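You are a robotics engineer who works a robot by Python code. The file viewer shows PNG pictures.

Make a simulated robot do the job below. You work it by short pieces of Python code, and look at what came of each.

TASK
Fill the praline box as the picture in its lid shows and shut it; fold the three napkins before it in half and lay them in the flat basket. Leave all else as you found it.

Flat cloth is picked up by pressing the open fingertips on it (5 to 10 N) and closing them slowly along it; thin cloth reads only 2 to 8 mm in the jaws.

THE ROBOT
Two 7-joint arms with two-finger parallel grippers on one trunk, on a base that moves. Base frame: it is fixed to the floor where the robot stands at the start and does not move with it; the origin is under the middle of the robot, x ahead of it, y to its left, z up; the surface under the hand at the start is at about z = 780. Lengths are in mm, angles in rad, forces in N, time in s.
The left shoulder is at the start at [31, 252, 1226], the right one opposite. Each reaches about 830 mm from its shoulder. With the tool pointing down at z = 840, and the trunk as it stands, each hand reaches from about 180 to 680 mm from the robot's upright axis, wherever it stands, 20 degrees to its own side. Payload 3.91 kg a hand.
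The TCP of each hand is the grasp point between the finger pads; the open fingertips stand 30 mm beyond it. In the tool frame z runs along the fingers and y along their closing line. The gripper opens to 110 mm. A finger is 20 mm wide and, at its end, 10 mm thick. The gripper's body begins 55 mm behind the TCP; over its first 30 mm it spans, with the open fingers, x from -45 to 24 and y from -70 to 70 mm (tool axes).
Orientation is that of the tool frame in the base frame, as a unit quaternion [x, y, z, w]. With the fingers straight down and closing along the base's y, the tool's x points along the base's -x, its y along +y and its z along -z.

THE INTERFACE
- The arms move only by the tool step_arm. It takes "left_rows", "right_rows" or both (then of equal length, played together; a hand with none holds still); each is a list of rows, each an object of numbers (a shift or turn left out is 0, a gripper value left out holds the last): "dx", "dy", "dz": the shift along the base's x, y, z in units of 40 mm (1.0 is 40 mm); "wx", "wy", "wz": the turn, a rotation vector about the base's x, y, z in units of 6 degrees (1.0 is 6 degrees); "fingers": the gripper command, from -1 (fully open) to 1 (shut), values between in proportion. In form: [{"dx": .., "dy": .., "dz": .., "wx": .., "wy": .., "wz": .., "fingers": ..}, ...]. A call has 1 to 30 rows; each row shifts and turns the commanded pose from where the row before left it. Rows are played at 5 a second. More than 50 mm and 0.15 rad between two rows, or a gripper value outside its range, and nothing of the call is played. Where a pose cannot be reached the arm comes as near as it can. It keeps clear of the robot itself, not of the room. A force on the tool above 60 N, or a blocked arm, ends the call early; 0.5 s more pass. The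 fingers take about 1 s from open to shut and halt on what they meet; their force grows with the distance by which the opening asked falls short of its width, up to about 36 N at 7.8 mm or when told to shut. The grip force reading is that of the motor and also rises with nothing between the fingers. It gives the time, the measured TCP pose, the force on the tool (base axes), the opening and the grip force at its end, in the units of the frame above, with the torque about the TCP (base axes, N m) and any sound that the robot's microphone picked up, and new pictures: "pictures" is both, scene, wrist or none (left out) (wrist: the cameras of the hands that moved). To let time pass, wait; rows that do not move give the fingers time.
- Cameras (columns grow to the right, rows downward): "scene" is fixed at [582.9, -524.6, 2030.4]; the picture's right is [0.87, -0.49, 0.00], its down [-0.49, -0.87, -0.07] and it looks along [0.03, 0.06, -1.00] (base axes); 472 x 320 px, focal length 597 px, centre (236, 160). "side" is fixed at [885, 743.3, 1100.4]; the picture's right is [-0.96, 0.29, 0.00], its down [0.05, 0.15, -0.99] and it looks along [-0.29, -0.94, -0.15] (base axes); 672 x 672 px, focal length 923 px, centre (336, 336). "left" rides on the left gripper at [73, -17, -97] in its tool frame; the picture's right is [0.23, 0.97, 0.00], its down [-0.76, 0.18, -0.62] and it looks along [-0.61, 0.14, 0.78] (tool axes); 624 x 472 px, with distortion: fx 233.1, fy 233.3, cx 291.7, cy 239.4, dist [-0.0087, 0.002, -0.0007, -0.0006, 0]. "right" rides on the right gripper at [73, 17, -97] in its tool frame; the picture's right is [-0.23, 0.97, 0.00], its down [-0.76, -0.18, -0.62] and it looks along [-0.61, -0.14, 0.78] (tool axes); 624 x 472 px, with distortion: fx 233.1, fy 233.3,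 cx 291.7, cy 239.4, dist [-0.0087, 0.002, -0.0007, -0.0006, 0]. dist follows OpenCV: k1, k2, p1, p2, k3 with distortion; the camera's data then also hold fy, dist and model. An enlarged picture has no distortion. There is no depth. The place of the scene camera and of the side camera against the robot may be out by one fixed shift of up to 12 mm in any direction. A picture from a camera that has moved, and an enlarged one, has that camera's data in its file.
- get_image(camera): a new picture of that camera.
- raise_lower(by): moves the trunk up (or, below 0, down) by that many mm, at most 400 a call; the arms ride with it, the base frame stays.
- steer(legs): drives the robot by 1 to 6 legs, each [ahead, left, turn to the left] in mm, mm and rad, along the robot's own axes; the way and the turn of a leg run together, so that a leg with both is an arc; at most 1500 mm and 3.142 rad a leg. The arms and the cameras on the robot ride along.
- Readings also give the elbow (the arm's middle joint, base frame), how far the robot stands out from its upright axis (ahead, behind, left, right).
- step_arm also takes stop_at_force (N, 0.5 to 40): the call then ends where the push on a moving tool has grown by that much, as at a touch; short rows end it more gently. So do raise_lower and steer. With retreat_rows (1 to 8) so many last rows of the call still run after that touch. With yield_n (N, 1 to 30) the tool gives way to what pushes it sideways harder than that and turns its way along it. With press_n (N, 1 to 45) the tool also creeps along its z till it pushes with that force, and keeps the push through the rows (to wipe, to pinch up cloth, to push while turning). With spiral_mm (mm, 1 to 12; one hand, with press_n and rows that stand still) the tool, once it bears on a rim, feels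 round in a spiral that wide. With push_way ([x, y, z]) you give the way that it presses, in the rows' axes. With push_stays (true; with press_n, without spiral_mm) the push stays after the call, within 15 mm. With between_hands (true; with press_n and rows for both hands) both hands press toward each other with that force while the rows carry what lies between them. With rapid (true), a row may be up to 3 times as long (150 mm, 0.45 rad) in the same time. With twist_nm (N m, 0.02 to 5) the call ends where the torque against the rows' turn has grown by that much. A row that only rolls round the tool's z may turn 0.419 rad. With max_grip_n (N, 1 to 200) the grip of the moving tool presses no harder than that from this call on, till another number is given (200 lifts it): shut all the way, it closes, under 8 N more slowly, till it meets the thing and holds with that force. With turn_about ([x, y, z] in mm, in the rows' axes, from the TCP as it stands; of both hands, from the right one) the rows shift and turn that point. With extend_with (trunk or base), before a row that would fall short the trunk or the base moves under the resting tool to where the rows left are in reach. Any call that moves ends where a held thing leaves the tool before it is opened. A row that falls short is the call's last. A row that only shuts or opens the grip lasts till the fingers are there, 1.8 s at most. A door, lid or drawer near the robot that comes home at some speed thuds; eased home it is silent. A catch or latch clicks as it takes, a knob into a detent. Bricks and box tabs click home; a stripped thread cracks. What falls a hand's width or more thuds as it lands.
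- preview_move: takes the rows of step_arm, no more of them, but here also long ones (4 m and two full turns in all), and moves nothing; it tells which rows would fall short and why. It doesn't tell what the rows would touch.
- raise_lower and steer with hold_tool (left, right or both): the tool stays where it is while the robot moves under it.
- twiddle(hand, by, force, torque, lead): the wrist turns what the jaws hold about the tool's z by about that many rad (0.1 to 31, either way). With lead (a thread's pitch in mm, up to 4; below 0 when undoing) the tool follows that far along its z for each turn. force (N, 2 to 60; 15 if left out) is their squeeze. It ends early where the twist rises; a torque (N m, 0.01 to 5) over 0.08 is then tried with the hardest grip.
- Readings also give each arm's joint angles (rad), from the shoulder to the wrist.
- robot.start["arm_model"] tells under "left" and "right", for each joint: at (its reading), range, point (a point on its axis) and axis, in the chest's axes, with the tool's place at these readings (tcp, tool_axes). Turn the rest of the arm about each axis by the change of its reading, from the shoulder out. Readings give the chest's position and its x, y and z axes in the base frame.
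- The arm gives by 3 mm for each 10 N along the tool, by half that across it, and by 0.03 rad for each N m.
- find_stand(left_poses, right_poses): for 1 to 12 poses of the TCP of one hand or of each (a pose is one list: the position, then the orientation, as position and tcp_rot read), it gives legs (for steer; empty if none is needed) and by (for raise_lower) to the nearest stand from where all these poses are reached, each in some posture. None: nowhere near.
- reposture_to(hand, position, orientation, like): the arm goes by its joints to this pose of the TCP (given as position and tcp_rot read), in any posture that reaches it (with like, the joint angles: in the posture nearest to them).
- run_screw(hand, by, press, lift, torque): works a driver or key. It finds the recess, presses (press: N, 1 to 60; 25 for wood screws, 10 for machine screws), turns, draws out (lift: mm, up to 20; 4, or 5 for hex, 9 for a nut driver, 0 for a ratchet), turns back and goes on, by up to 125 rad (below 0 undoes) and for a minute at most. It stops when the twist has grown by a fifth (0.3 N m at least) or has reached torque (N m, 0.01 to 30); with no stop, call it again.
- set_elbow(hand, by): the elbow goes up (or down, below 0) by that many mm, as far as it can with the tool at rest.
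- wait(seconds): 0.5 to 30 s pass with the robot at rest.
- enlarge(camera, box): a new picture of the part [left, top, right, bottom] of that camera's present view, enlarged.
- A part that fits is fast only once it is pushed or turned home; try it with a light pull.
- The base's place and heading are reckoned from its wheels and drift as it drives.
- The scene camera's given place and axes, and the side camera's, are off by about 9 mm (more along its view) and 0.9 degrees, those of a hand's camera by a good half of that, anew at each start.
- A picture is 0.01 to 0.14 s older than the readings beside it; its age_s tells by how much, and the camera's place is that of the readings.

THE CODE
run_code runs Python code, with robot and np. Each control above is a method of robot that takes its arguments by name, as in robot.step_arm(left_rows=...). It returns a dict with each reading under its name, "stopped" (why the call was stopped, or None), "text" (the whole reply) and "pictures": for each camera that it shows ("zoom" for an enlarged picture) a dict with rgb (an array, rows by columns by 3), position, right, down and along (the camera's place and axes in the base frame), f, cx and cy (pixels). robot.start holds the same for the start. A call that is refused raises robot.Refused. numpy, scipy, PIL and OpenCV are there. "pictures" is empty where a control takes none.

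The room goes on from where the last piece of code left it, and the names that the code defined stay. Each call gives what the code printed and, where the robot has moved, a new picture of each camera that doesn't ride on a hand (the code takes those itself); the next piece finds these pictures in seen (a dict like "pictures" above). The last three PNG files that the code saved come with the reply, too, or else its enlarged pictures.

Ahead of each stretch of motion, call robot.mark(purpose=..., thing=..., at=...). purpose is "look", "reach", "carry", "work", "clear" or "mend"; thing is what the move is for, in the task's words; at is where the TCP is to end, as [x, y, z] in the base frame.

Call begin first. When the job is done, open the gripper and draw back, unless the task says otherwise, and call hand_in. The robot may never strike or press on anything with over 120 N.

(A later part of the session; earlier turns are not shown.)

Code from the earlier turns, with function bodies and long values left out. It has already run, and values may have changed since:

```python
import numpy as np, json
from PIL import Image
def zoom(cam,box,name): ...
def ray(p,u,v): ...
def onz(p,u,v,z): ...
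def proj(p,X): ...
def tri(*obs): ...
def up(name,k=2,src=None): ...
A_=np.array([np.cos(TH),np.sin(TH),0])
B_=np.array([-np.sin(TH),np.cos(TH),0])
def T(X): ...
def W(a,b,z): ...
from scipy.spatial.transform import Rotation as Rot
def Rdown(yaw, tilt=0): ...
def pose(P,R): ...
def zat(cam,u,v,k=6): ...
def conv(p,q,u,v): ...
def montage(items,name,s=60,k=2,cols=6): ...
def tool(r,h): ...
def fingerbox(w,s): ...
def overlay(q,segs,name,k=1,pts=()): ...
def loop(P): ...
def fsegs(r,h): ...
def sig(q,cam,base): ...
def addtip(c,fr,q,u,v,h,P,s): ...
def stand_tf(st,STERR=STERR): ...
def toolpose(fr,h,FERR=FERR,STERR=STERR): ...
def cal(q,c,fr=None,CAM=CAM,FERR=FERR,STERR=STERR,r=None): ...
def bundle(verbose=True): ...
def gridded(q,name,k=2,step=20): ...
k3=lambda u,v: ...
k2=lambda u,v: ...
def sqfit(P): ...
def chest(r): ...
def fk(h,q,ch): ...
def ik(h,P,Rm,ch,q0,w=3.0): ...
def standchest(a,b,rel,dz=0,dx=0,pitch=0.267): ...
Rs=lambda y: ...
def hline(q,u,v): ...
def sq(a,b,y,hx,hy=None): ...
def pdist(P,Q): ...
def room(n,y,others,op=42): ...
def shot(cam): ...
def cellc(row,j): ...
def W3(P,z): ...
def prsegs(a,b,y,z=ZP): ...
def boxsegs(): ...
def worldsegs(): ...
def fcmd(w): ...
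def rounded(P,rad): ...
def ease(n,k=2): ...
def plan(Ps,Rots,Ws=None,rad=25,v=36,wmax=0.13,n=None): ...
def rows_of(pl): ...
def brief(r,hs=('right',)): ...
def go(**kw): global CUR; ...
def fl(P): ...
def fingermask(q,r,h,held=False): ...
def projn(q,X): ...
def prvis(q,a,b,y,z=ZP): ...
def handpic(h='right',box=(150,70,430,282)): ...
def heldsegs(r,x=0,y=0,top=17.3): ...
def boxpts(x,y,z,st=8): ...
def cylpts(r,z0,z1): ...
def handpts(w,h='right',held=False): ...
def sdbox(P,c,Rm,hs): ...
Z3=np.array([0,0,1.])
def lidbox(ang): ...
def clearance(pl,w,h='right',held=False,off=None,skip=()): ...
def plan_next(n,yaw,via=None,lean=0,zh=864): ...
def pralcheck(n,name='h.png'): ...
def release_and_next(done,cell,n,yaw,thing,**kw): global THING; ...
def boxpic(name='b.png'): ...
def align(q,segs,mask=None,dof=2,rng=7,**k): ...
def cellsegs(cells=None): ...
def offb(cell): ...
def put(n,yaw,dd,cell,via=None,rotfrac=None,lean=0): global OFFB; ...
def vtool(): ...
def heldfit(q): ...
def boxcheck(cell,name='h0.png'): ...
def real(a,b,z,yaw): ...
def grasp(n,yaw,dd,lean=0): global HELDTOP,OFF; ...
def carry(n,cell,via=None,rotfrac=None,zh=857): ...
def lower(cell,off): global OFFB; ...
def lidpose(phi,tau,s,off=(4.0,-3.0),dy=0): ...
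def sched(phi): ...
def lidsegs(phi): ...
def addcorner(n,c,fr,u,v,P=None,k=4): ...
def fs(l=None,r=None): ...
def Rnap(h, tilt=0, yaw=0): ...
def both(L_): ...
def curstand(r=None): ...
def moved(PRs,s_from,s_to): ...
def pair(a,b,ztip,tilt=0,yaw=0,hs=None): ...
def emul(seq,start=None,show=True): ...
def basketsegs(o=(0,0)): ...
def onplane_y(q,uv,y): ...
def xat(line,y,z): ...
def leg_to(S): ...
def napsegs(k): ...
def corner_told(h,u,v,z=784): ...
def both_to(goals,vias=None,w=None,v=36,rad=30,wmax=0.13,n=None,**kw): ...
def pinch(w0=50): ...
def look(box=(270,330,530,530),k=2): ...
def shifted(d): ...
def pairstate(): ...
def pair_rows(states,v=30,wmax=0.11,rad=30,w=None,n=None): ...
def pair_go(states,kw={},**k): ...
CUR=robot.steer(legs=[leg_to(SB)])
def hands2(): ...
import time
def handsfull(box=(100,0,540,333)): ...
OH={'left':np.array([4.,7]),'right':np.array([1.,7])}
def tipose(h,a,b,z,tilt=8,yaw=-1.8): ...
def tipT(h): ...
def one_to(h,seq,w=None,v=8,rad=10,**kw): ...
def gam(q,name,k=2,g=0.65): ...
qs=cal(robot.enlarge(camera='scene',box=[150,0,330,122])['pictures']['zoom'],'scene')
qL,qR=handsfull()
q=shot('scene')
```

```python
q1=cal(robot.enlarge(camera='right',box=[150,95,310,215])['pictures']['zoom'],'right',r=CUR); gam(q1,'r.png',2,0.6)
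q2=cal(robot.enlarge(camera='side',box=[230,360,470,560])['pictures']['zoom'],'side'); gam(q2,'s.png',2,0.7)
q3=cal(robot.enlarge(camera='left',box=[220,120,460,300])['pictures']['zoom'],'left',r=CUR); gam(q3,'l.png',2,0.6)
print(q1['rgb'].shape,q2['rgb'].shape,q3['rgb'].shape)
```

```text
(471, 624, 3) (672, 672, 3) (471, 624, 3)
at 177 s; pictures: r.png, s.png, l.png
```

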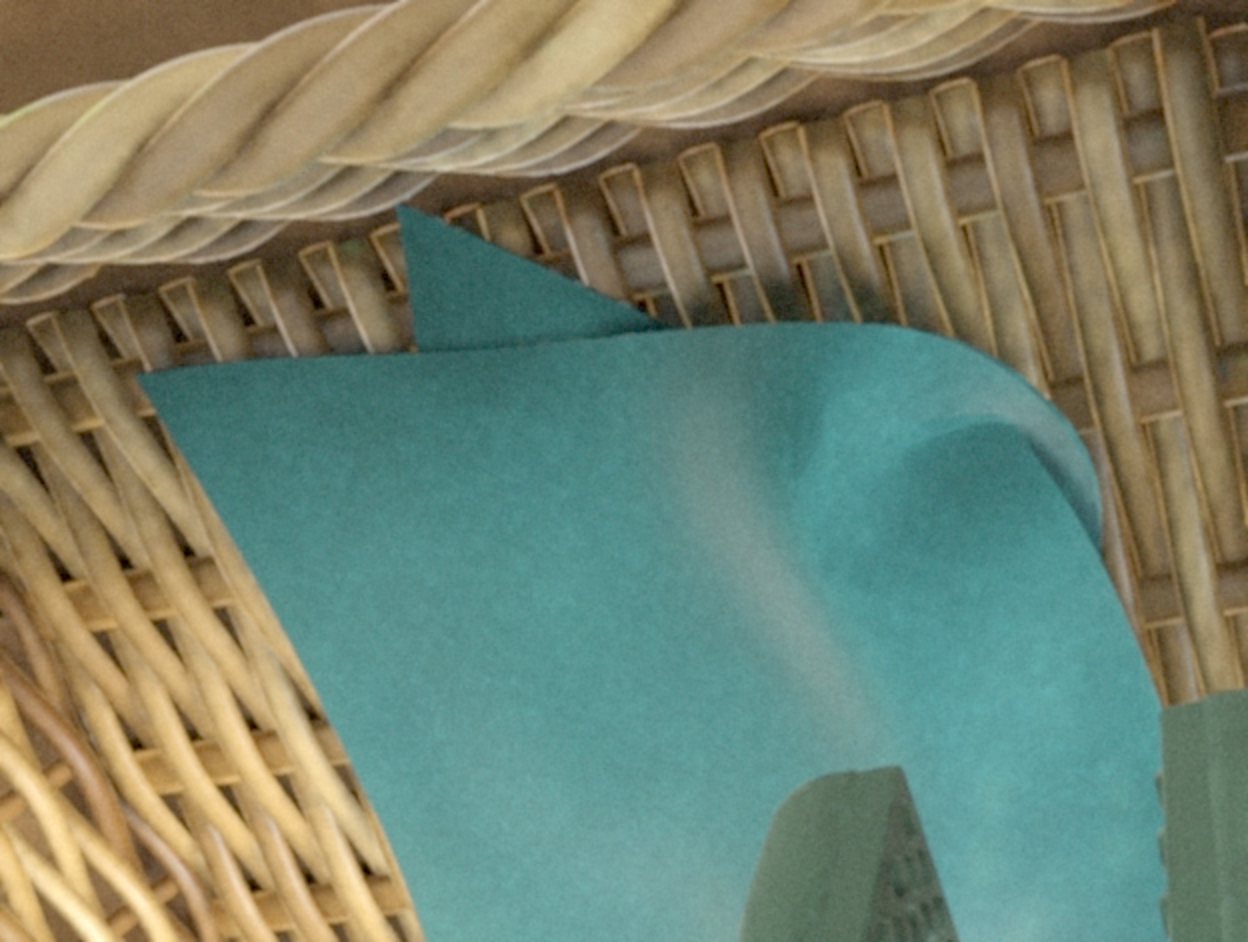

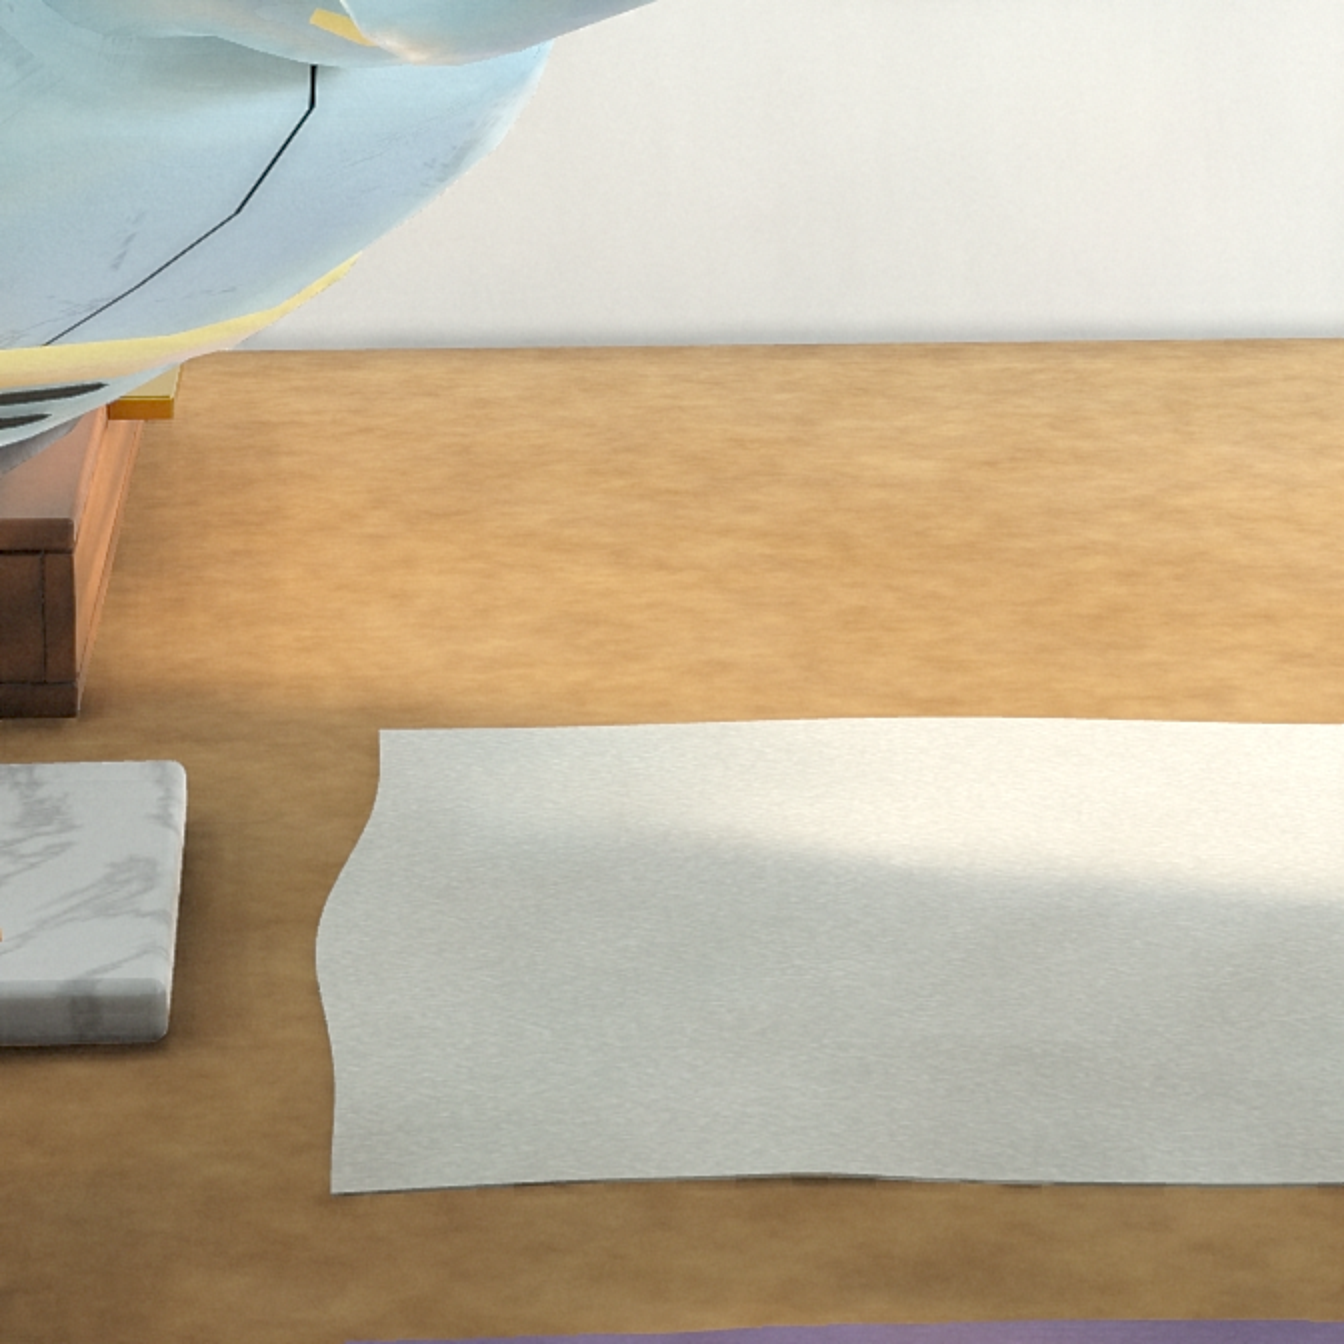

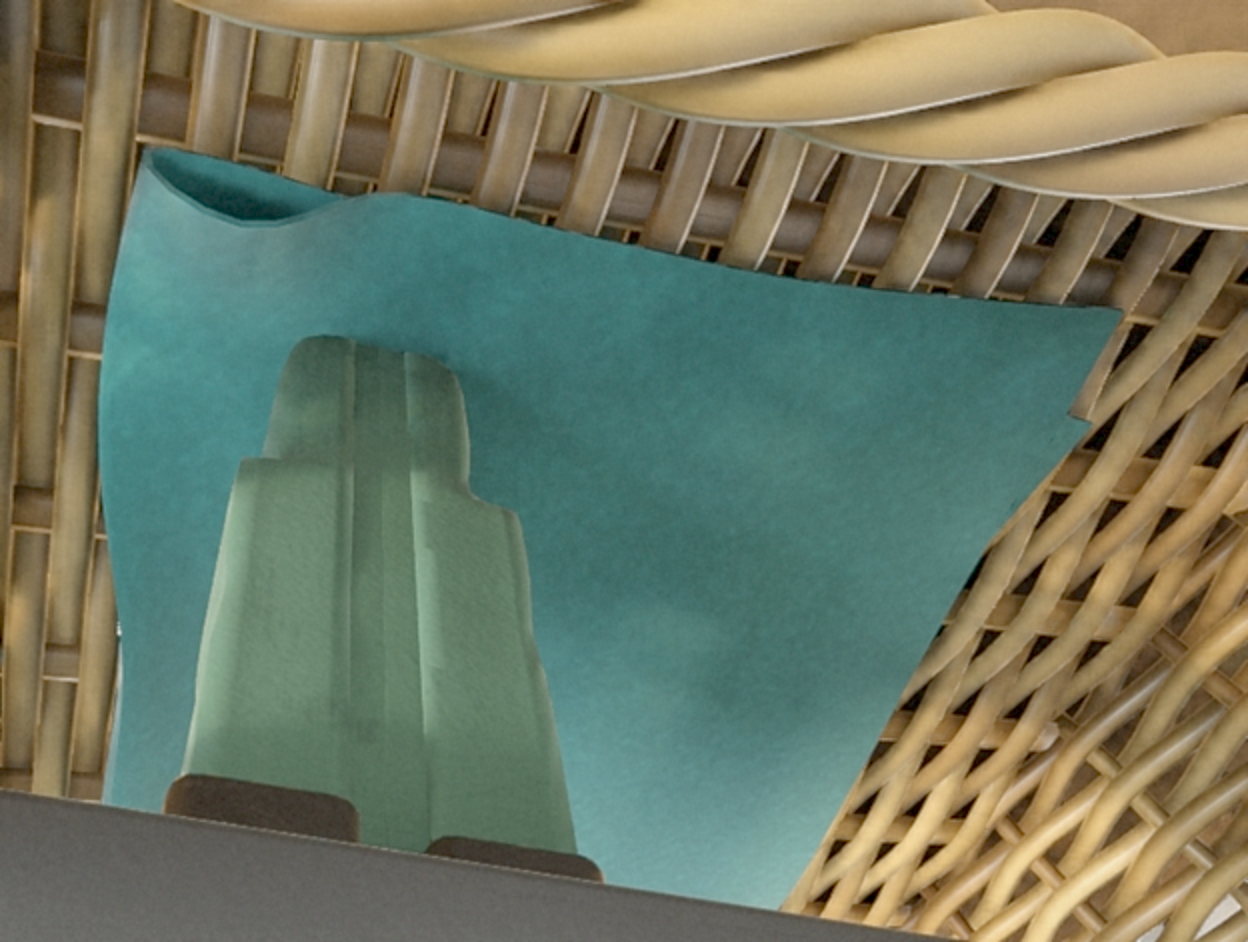

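```python
for n,(u,v),z in [('topR',(138,375),793),('lowR',(398,205),792),('low far x top',(417,350),793),('low side x top',(668,328),793),('top far edge',(425,940),793),('hump1',(900,323),800),('hump2',(1100,480),800),('near1',(1100,555),798),('near2',(1160,705),798)]:
    print(n,(T(onz(q1,*k2(u,v),z))-[1,7,0]).round(1))
for n,(u,v),z in [('topL',(1120,310),793),('lowL',(1090,423),792),('foldL',(147,148),793),('far',(780,905),793),('near',(105,800),796),('near',(100,420),796)]:
    print(n,(T(onz(q3,*k2(u,v),z))-[4,7,0]).round(1))
qq=cal(shot('side'),'side'); print([proj(qq,W(a,b,z)).round() for a,b,z in [(745,151,841),(972,151,841),(745,472,841),(972,472,841),(800,200,795)]])
q2=cal(robot.enlarge(camera='side',box=[0,470,260,672])['pictures']['zoom'],'side'); gam(q2,'s.png',2,0.7)
gam(qq,'s0.png',1,0.8)
```

```text
topR [904.1 179.6 793. ]
lowR [860.5 169.9 792. ]
low far x top [866. 185. 793.]
low side x top [833.8 189.5 793. ]
top far edge [910.1 265.1 793. ]
hump1 [803.8 193.6 800. ]
hump2 [786.2 215.4 800. ]
near1 [789.1 224.9 798. ]
near2 [786.7 245.7 798. ]
topL [907.6 439.4 793. ]
lowL [914.6 423.7 792. ]
foldL [790.8 440.3 793. ]
far [915.3 322.2 793. ]
near [792.8 347.9 796. ]
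near [788.2 410.8 796. ]
[array([219., 491.]), array([-30., 494.]), array([152., 670.]), array([-247.,  674.]), array([151., 561.])]
at 177 s; pictures: s.png, s0.png
```

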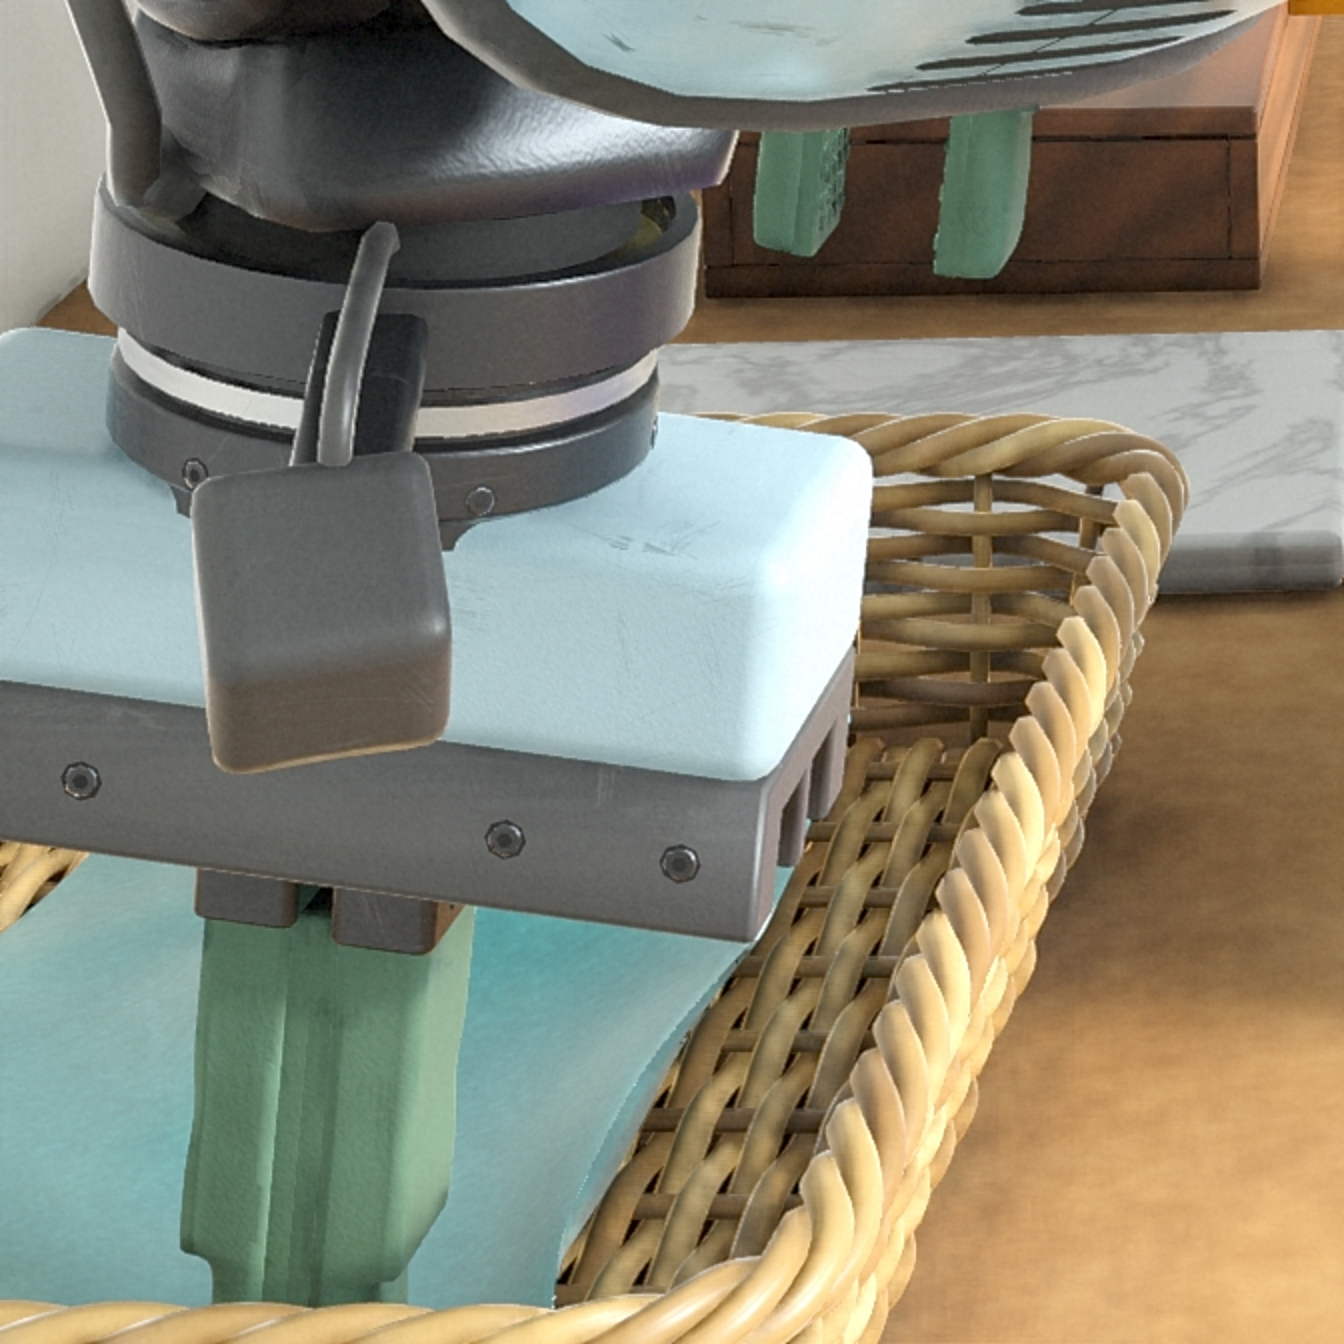

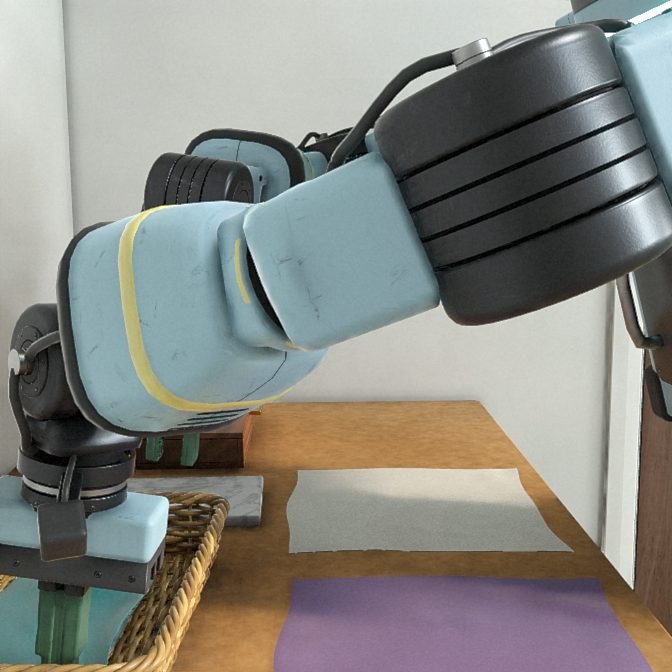

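```python
def tp(h,a,b,z,tilt=0,lean=0,yaw=0,oh=None):
    oh=OH[h] if oh is None else oh
    R_=Rot.from_rotvec(Z3*np.radians(yaw))*Rot.from_rotvec(-B_*np.radians(tilt))*Rot.from_rotvec(A_*np.radians(-lean if h=='left' else lean))*Rnap(h,0)
    return (W(a+oh[0],b+oh[1],z)-R_.apply([0,0,30]),R_)
def mkrows(goals,vias=None,w=None,v=36,rad=30,wmax=0.13,n=None,start=None):
    def mk(h,n):
        p,R_=tool(CUR,h); seq=[(p,R_)]+[g[h] for g in (vias or [])]+[goals[h]]
        ws=None if w is None else ([CUR[h+'_gripper_width']]+list(w))
        return plan([s[0] for s in seq],[s[1] for s in seq],ws,rad=rad,v=v,wmax=wmax,n=n)
    n=n or max(len(mk(h,None))-1 for h in goals)
    return {h+'_rows':rows_of(mk(h,n)) for h in goals}
G0={'left':tp('left',877,429,801,0,6,-1),'right':tp('right',875,194,801,0,0,-1)}
V0={'left':tp('left',822,414,818,6,1,-1.8),'right':tp('right',840,202,860,4,0,-1.5)}
print(robot.preview_move(**mkrows(G0,[V0],w=[10,40]))['text'])
for tl in (0,10,20,30):
    G1={'left':tp('left',915,429,1000,tl,6,-1),'right':tp('right',913,194,1000,tl,0,-1)}
    print(tl,robot.preview_move(**mkrows(G1,[V0,G0],v=60))['text'][:400])
```

```text
every row is in reach
0 every row is in reach
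10 every row is in reach
20 every row is in reach
30 every row is in reach
at 177 s; pictures: scene, side
```

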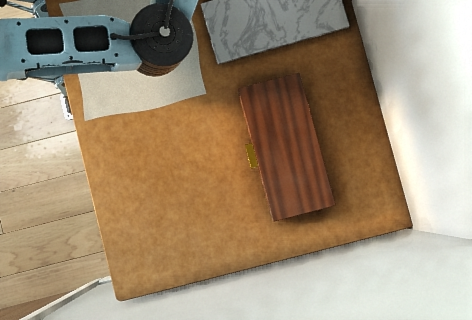

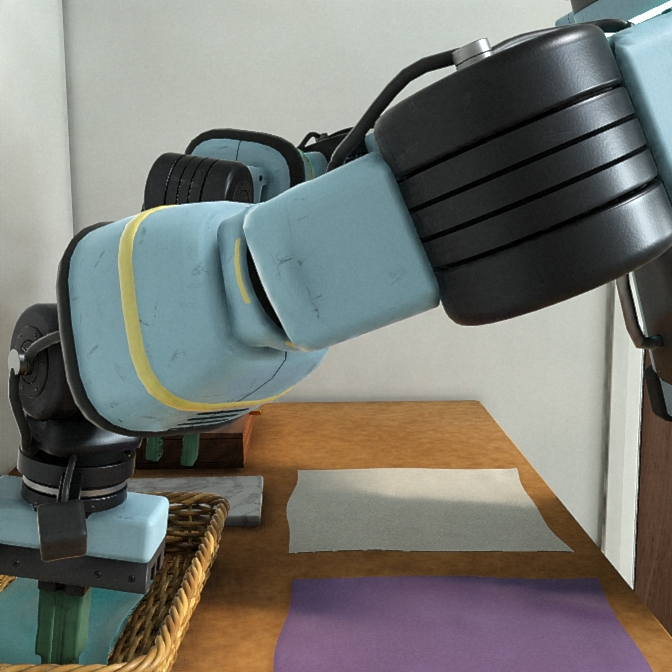

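```python
robot.mark(purpose='mend',thing='teal napkin',at=[float(x) for x in G0['right'][0]])
both_to(G0,[V0],w=[8,40],v=22,rad=20)
for h in('left','right'): print(h,tipT(h).round(1))
qL,qR=handsfull((140,60,500,330))
```

```text
left T [881.2 439.  829.4] F [0.1, 0.4, -0.6] w 40.9 g 0.0 elbow [ 590.  495. 1114.] q [ 1.49  0.08 -1.49  0.38  1.5  -1.25 -1.4 ]
right T [876.6 201.  830.8] F [-0.3, 0.2, 0.7] w 40.9 g 0.0 elbow [ 625.   44. 1106.] q [ 1.45 -0.06 -1.4   0.49  1.22 -1.32 -0.9 ]
t 179.5 stopped None {"left joints allow a turn about the tool's z of": [1.571, -4.538], "right joints allow a turn about the tool's z of": [3.84, -2.094]}
left [877.1 428.7 799.6]
right [875.5 194.  800.8]
at 179 s; pictures: scene, side, r.png, l.png
```

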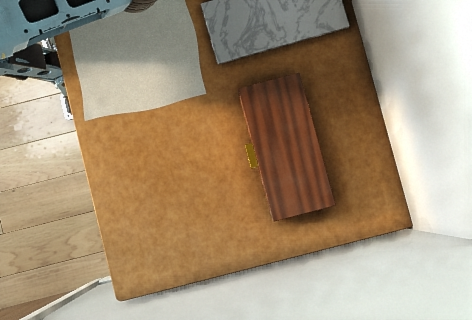

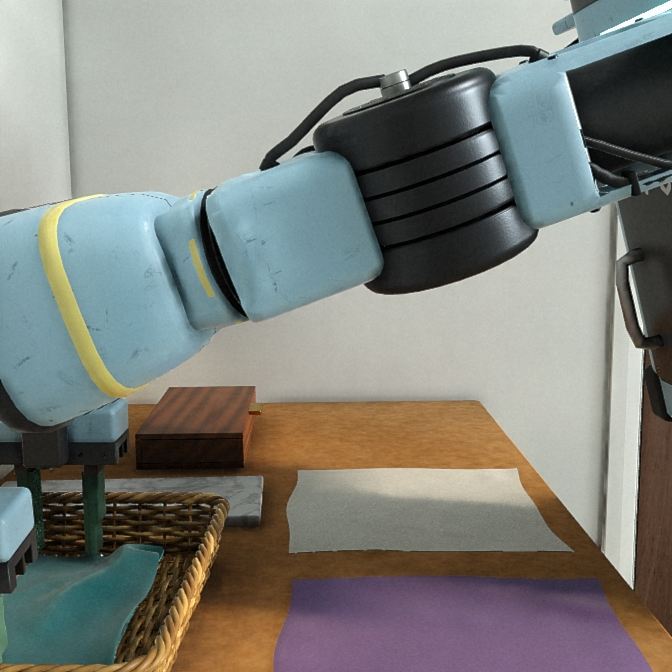

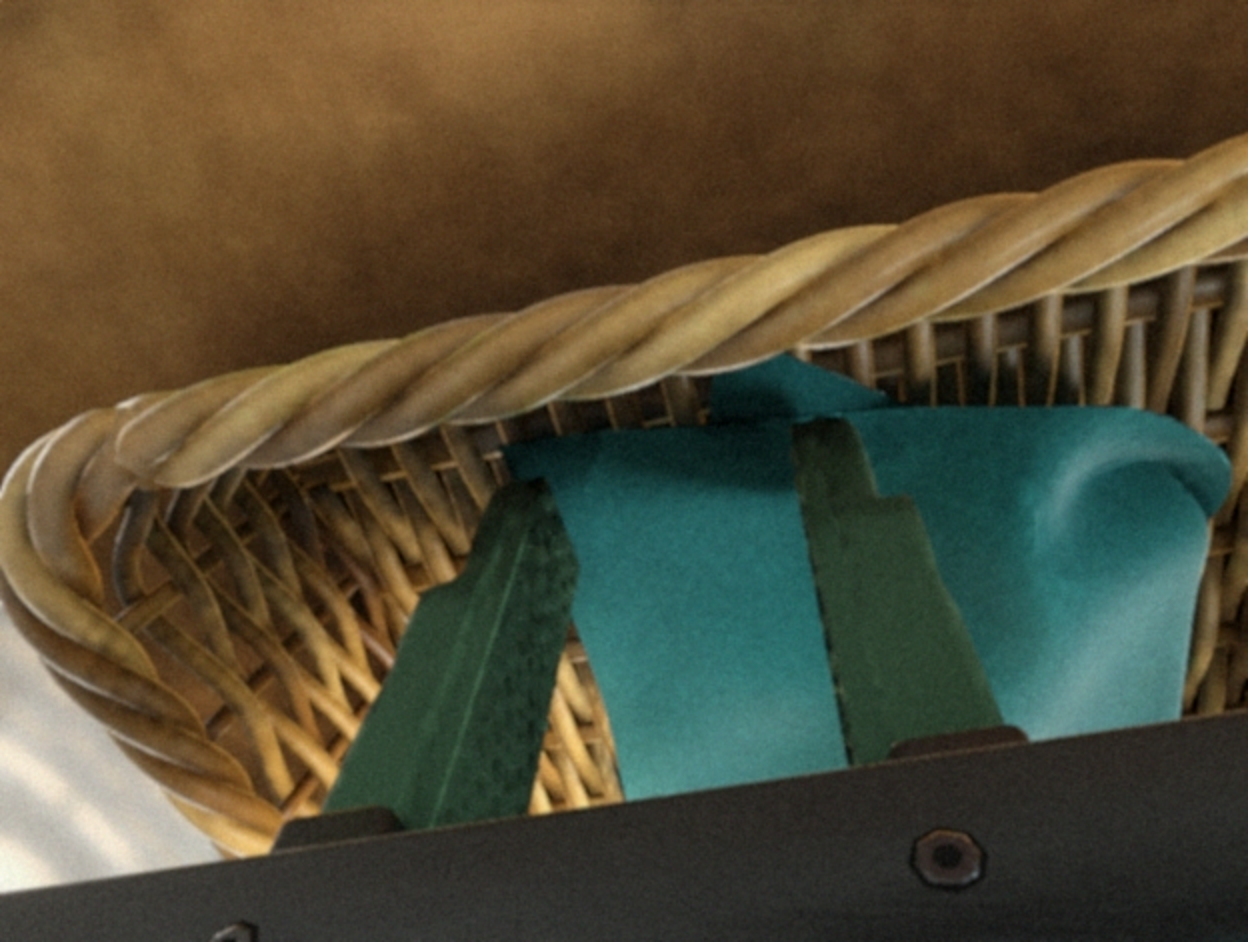

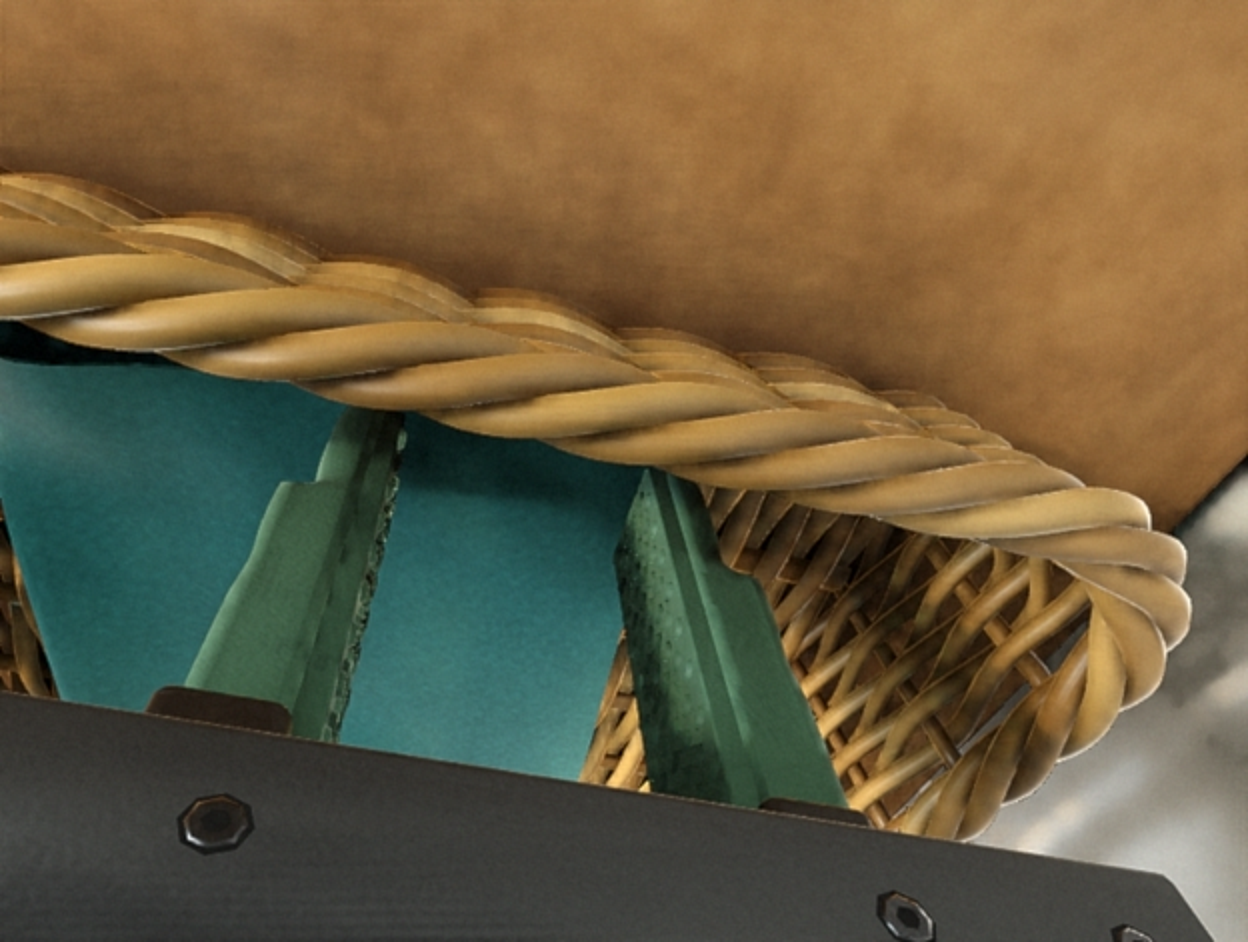

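```python
def row(d=(0,0,0),rv=(0,0,0),w=None):
    d=A_*d[0]+B_*d[1]+Z3*d[2]; r=A_*rv[0]+B_*rv[1]+Z3*rv[2]
    o=dict(dx=d[0]/40,dy=d[1]/40,dz=d[2]/40,wx=r[0]/6,wy=r[1]/6,wz=r[2]/6)
    if w is not None: o['fingers']=fcmd(w) if w>0 else 1.0
    return {k:float(v) for k,v in o.items()}
def tq(h):
    k=[k for k in CUR if k.startswith(h) and 'torque' in k][0]; t=np.array(CUR[k]); f=np.array(CUR[h+'_contact_force'])
    return np.array([t@A_,t@B_,t[2]]).round(3),np.array([f@A_,f@B_,f[2]]).round(1)
print([tq(h) for h in('left','right')])
robot.mark(purpose='mend',thing='teal napkin',at=[float(x) for x in G0['right'][0]-[0,0,8]])
go(left_rows=[row((0,0,-2),(0,1.0,0))]+[row()]*3,right_rows=[row((0,0,-3),(0,1.5,0))]+[row()]*3,press_n=6)
print([tq(h) for h in('left','right')])
for h in('left','right'): print(h,tipT(h).round(1), T(tool(CUR,h)[1].apply([0,0,1])).round(3))
qL,qR=handsfull((140,60,500,330))
```

```text
Traceback (most recent call last):
  File "code72", line 10, in <module>
    print([tq(h) for h in('left','right')])
           ~~^^^
  File "code72", line 8, in tq
    k=[k for k in CUR if k.startswith(h) and 'torque' in k][0]; t=np.array(CUR[k]); f=np.array(CUR[h+'_contact_force'])
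      ~~~~~~~~~~~~~~~~~~~~~~~~~~~~~~~~~~~~~~~~~~~~~~~~~~~~~^^^
IndexError: list index out of range
at 179 s; pictures: none, as the robot has not moved
```

```python
print([k for k in CUR]); print(CUR['text'][:1800])
```

```text
['stopped', 'text', 'time', 'left_position', 'left_tcp_rot', 'left_contact_force', 'left_moment', 'left_gripper_width', 'left_gripper_force', 'left_joint angles', 'left_elbow', 'right_position', 'right_tcp_rot', 'right_contact_force', 'right_moment', 'right_gripper_width', 'right_gripper_force', 'right_joint angles', 'right_elbow', "left joints allow a turn about the tool's z of", "right joints allow a turn about the tool's z of", 'trunk travel left (down, up)', 'robot x, y, heading', 'stands out', 'chest position', 'chest axes', 'pictures']
time: 179.5
left_position: [968.7, 175.5, 829.4]
left_tcp_rot: [0.804, 0.593, -0.044, 0.033]
left_contact_force: [0.1, 0.4, -0.6]
left_moment: [-0.08, 0.01, 0.01]
left_gripper_width: 40.9
left_gripper_force: 0.0
left_joint angles: [1.491, 0.079, -1.485, 0.377, 1.501, -1.25, -1.403]
left_elbow: [704.9, 310.1, 1114.0]
right_position: [897.8, -51.8, 830.8]
right_tcp_rot: [-0.593, 0.805, 0.001, 0.0]
right_contact_force: [-0.3, 0.2, 0.7]
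right_moment: [-0.02, -0.05, 0.0]
right_gripper_width: 40.9
right_gripper_force: 0.0
right_joint angles: [1.454, -0.059, -1.403, 0.49, 1.223, -1.323, -0.902]
right_elbow: [612.9, -132.0, 1106.1]
left joints allow a turn about the tool's z of: [1.571, -4.538]
right joints allow a turn about the tool's z of: [3.84, -2.094]
trunk travel left (down, up): [-479.0, 35.0]
robot x, y, heading: [318.0, 130.4, -0.189]
stands out: [690.0, 280.0, 320.0, 310.0]
chest position: [329.2, 129.5, 1231.1]
chest axes: [[0.9469, -0.1829, -0.2646], [0.1896, 0.9819, -0.0001], [0.2598, -0.0501, 0.9644]]
at 179 s; pictures: none, as the robot has not moved
```

```python
def tq(h):
    t=np.array(CUR[h+'_moment']); f=np.array(CUR[h+'_contact_force'])
    return np.array([t@A_,t@B_,t[2]]).round(3),np.array([f@A_,f@B_,f[2]]).round(1)
print([tq(h) for h in('left','right')])
robot.mark(purpose='mend',thing='teal napkin',at=[float(x) for x in G0['right'][0]-[0,0,8]])
go(left_rows=[row((0,0,-2),(0,1.0,0))]+[row()]*3,right_rows=[row((0,0,-3),(0,1.5,0))]+[row()]*3,press_n=6)
print([tq(h) for h in('left','right')])
for h in('left','right'): print(h,tipT(h).round(1), T(tool(CUR,h)[1].apply([0,0,1])).round(3))
qL,qR=handsfull((140,60,500,330))
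```

```text
[(array([-0.08, -0.01,  0.01]), array([-0. ,  0.4, -0.6])), (array([-0.01, -0.05,  0.  ]), array([-0.3,  0.1,  0.7]))]
left T [879.3 439.2 824.7] F [0.3, 0.4, -0.4] w 40.9 g 0.0 elbow [ 591.  467. 1115.] q [ 1.49 -0.   -1.47  0.21  1.51 -1.26 -1.49]
right T [875.6 200.7 825.1] F [-0.4, 0.2, 0.9] w 40.9 g 0.1 elbow [ 620.   66. 1109.] q [ 1.46 -0.13 -1.39  0.34  1.24 -1.31 -0.99]
t 180.2 stopped None {'left hand out of reach, approached as far as the arm can': 'row 1 (row 1: the arm is stretched; short by 0.0 mm and 0.0 rad)', "left joints allow a turn about the tool's z of": [0.349, 0.0], "right joints allow a turn about the tool's z of": [4.014, -1.92]}
[(array([-0.07,  0.03,  0.02]), array([ 0.2,  0.5, -0.4])), (array([ 0.01, -0.06, -0.01]), array([-0.4,  0.1,  0.9]))]
left [874.8 429.1 794.9] [-0.02 -0.1  -0.99]
right [873.7 193.7 795.1] [-0.03  0.   -1.  ]
at 180 s; pictures: scene, side, r.png, l.png
```

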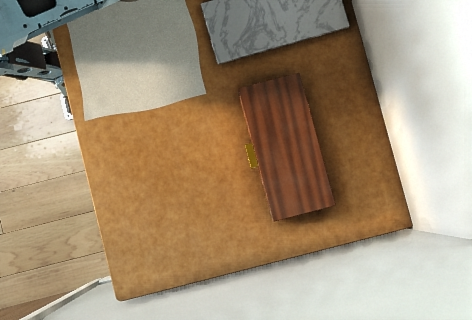

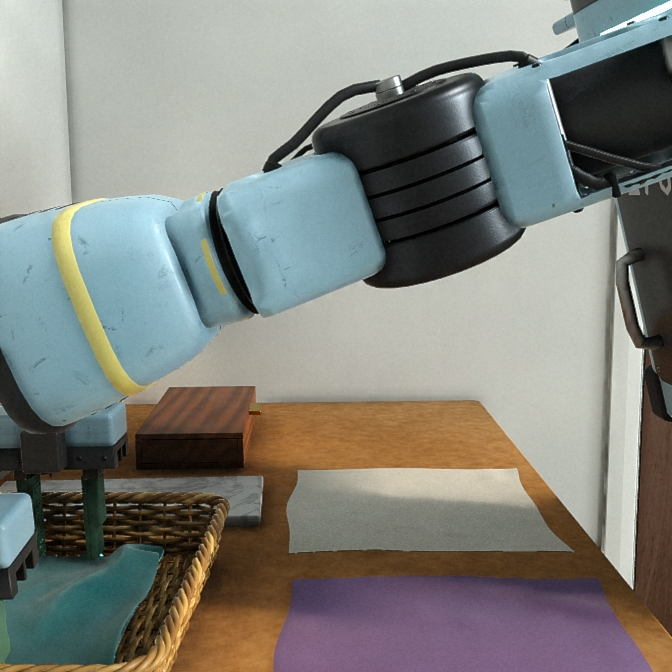

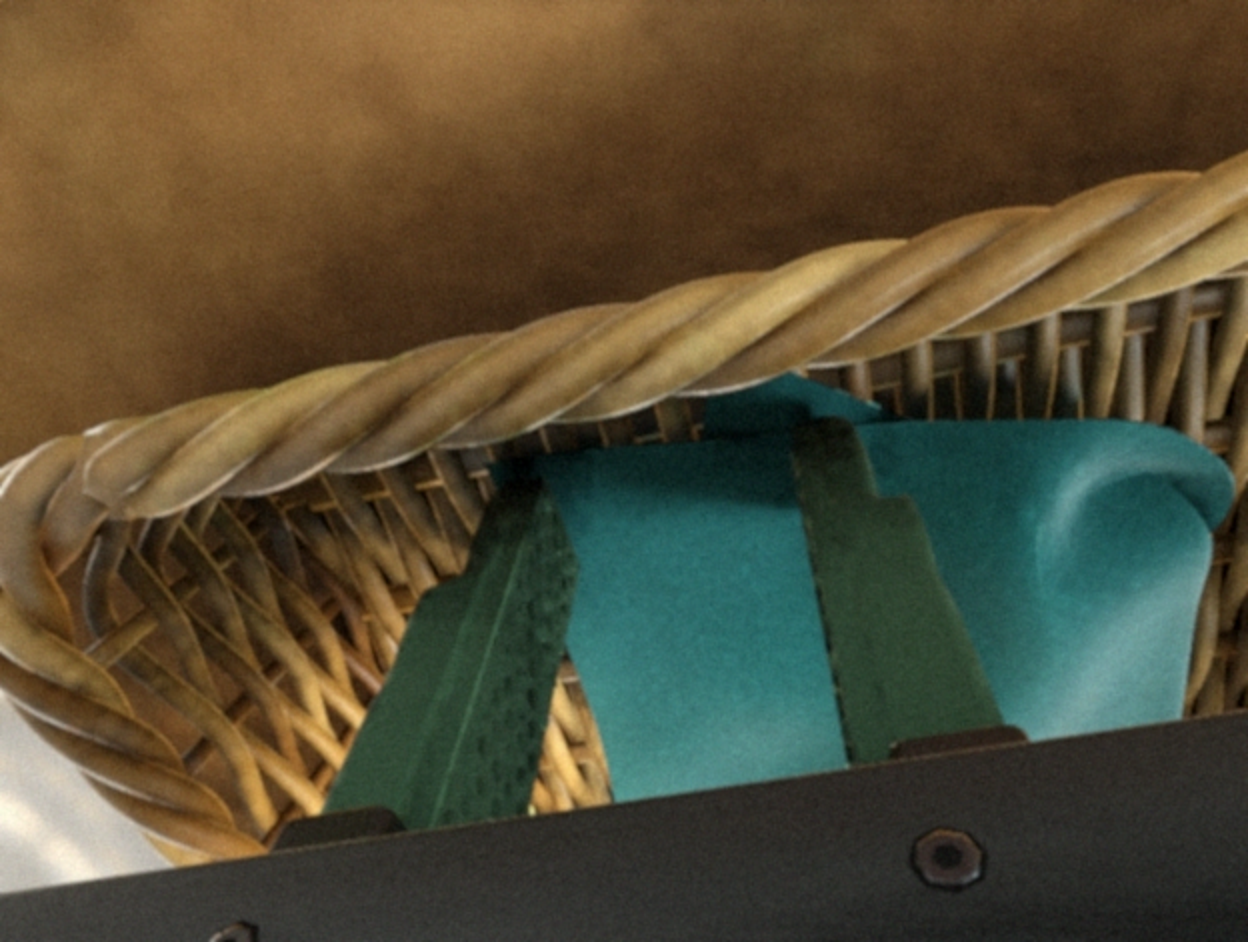

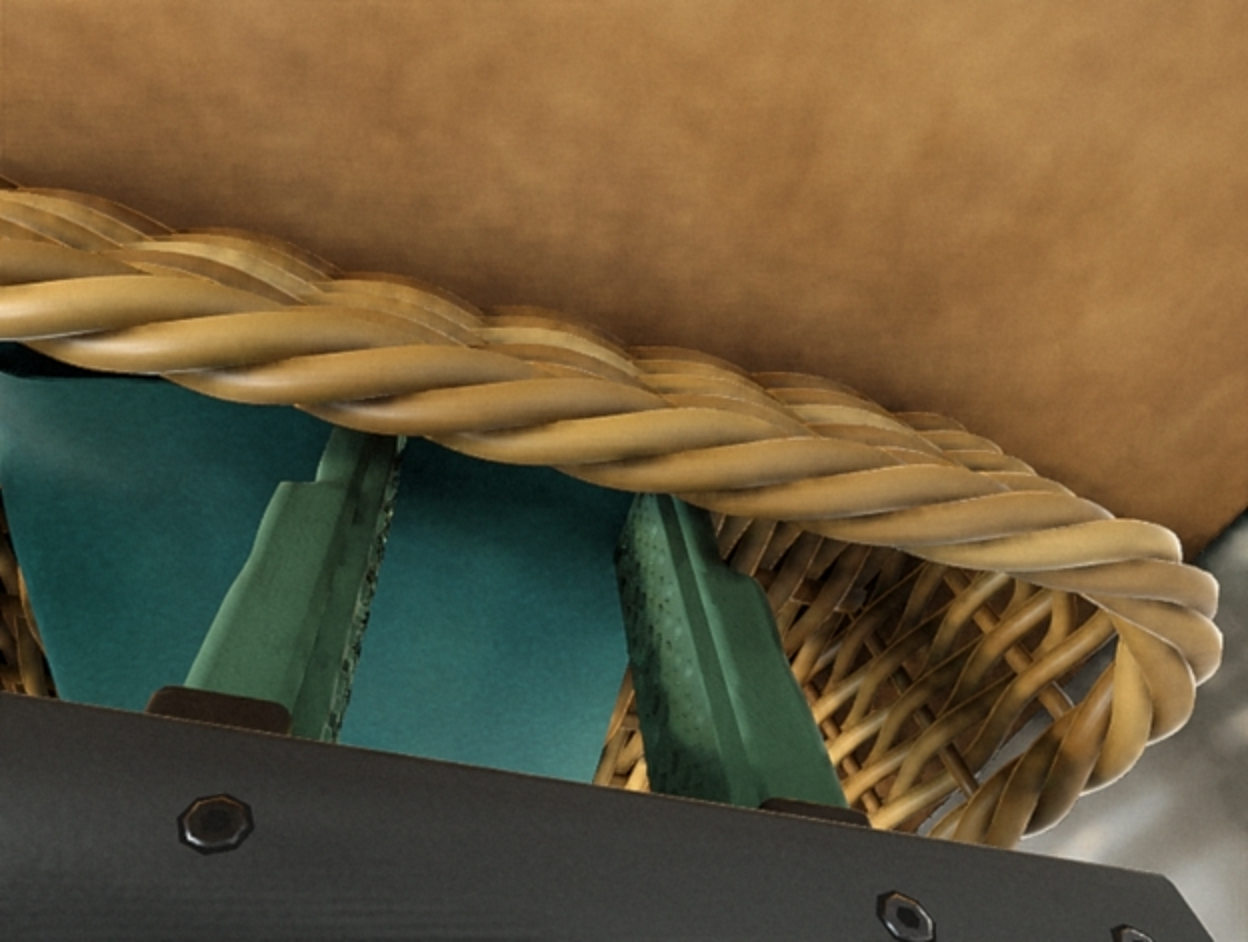

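```python
CUR=robot.raise_lower(by=-20,hold_tool='both'); brief(CUR,('left','right'))
for h in('left','right'): print(h,tipT(h).round(1), T(tool(CUR,h)[1].apply([0,0,1])).round(3))
print(CUR['chest position'],CUR['stands out'])
if CUR['stopped'] is None and CUR['left_joint angles'][3]>0.3:
    go(left_rows=[row()]*4,right_rows=[row()]*4,press_n=6)
    print([tq(h) for h in('left','right')])
    for h in('left','right'): print(h,tipT(h).round(1), T(tool(CUR,h)[1].apply([0,0,1])).round(3))
qL,qR=handsfull((140,60,500,330))
```

```text
left T [879.5 439.1 824.7] F [0.1, 0.3, -0.6] w 40.9 g 0.0 elbow [ 591.  459. 1116.] q [ 1.49 -0.03 -1.48  0.16  1.52 -1.26 -1.52]
right T [876.  200.5 825.4] F [-0.4, 0.3, 0.7] w 40.9 g 0.1 elbow [ 620.   65. 1109.] q [ 1.46 -0.12 -1.39  0.35  1.24 -1.31 -0.98]
t 182.3 stopped None {'left hand out of reach, approached as far as the arm can': 'row 1'}
left [874.9 429.  794.9] [-0.02 -0.1  -0.99]
right [874.1 193.5 795.4] [-0.03  0.   -1.  ]
[329.3, 129.4, 1230.8] [690.0, 280.0, 310.0, 310.0]
at 182 s; pictures: scene, side, r.png, l.png
```

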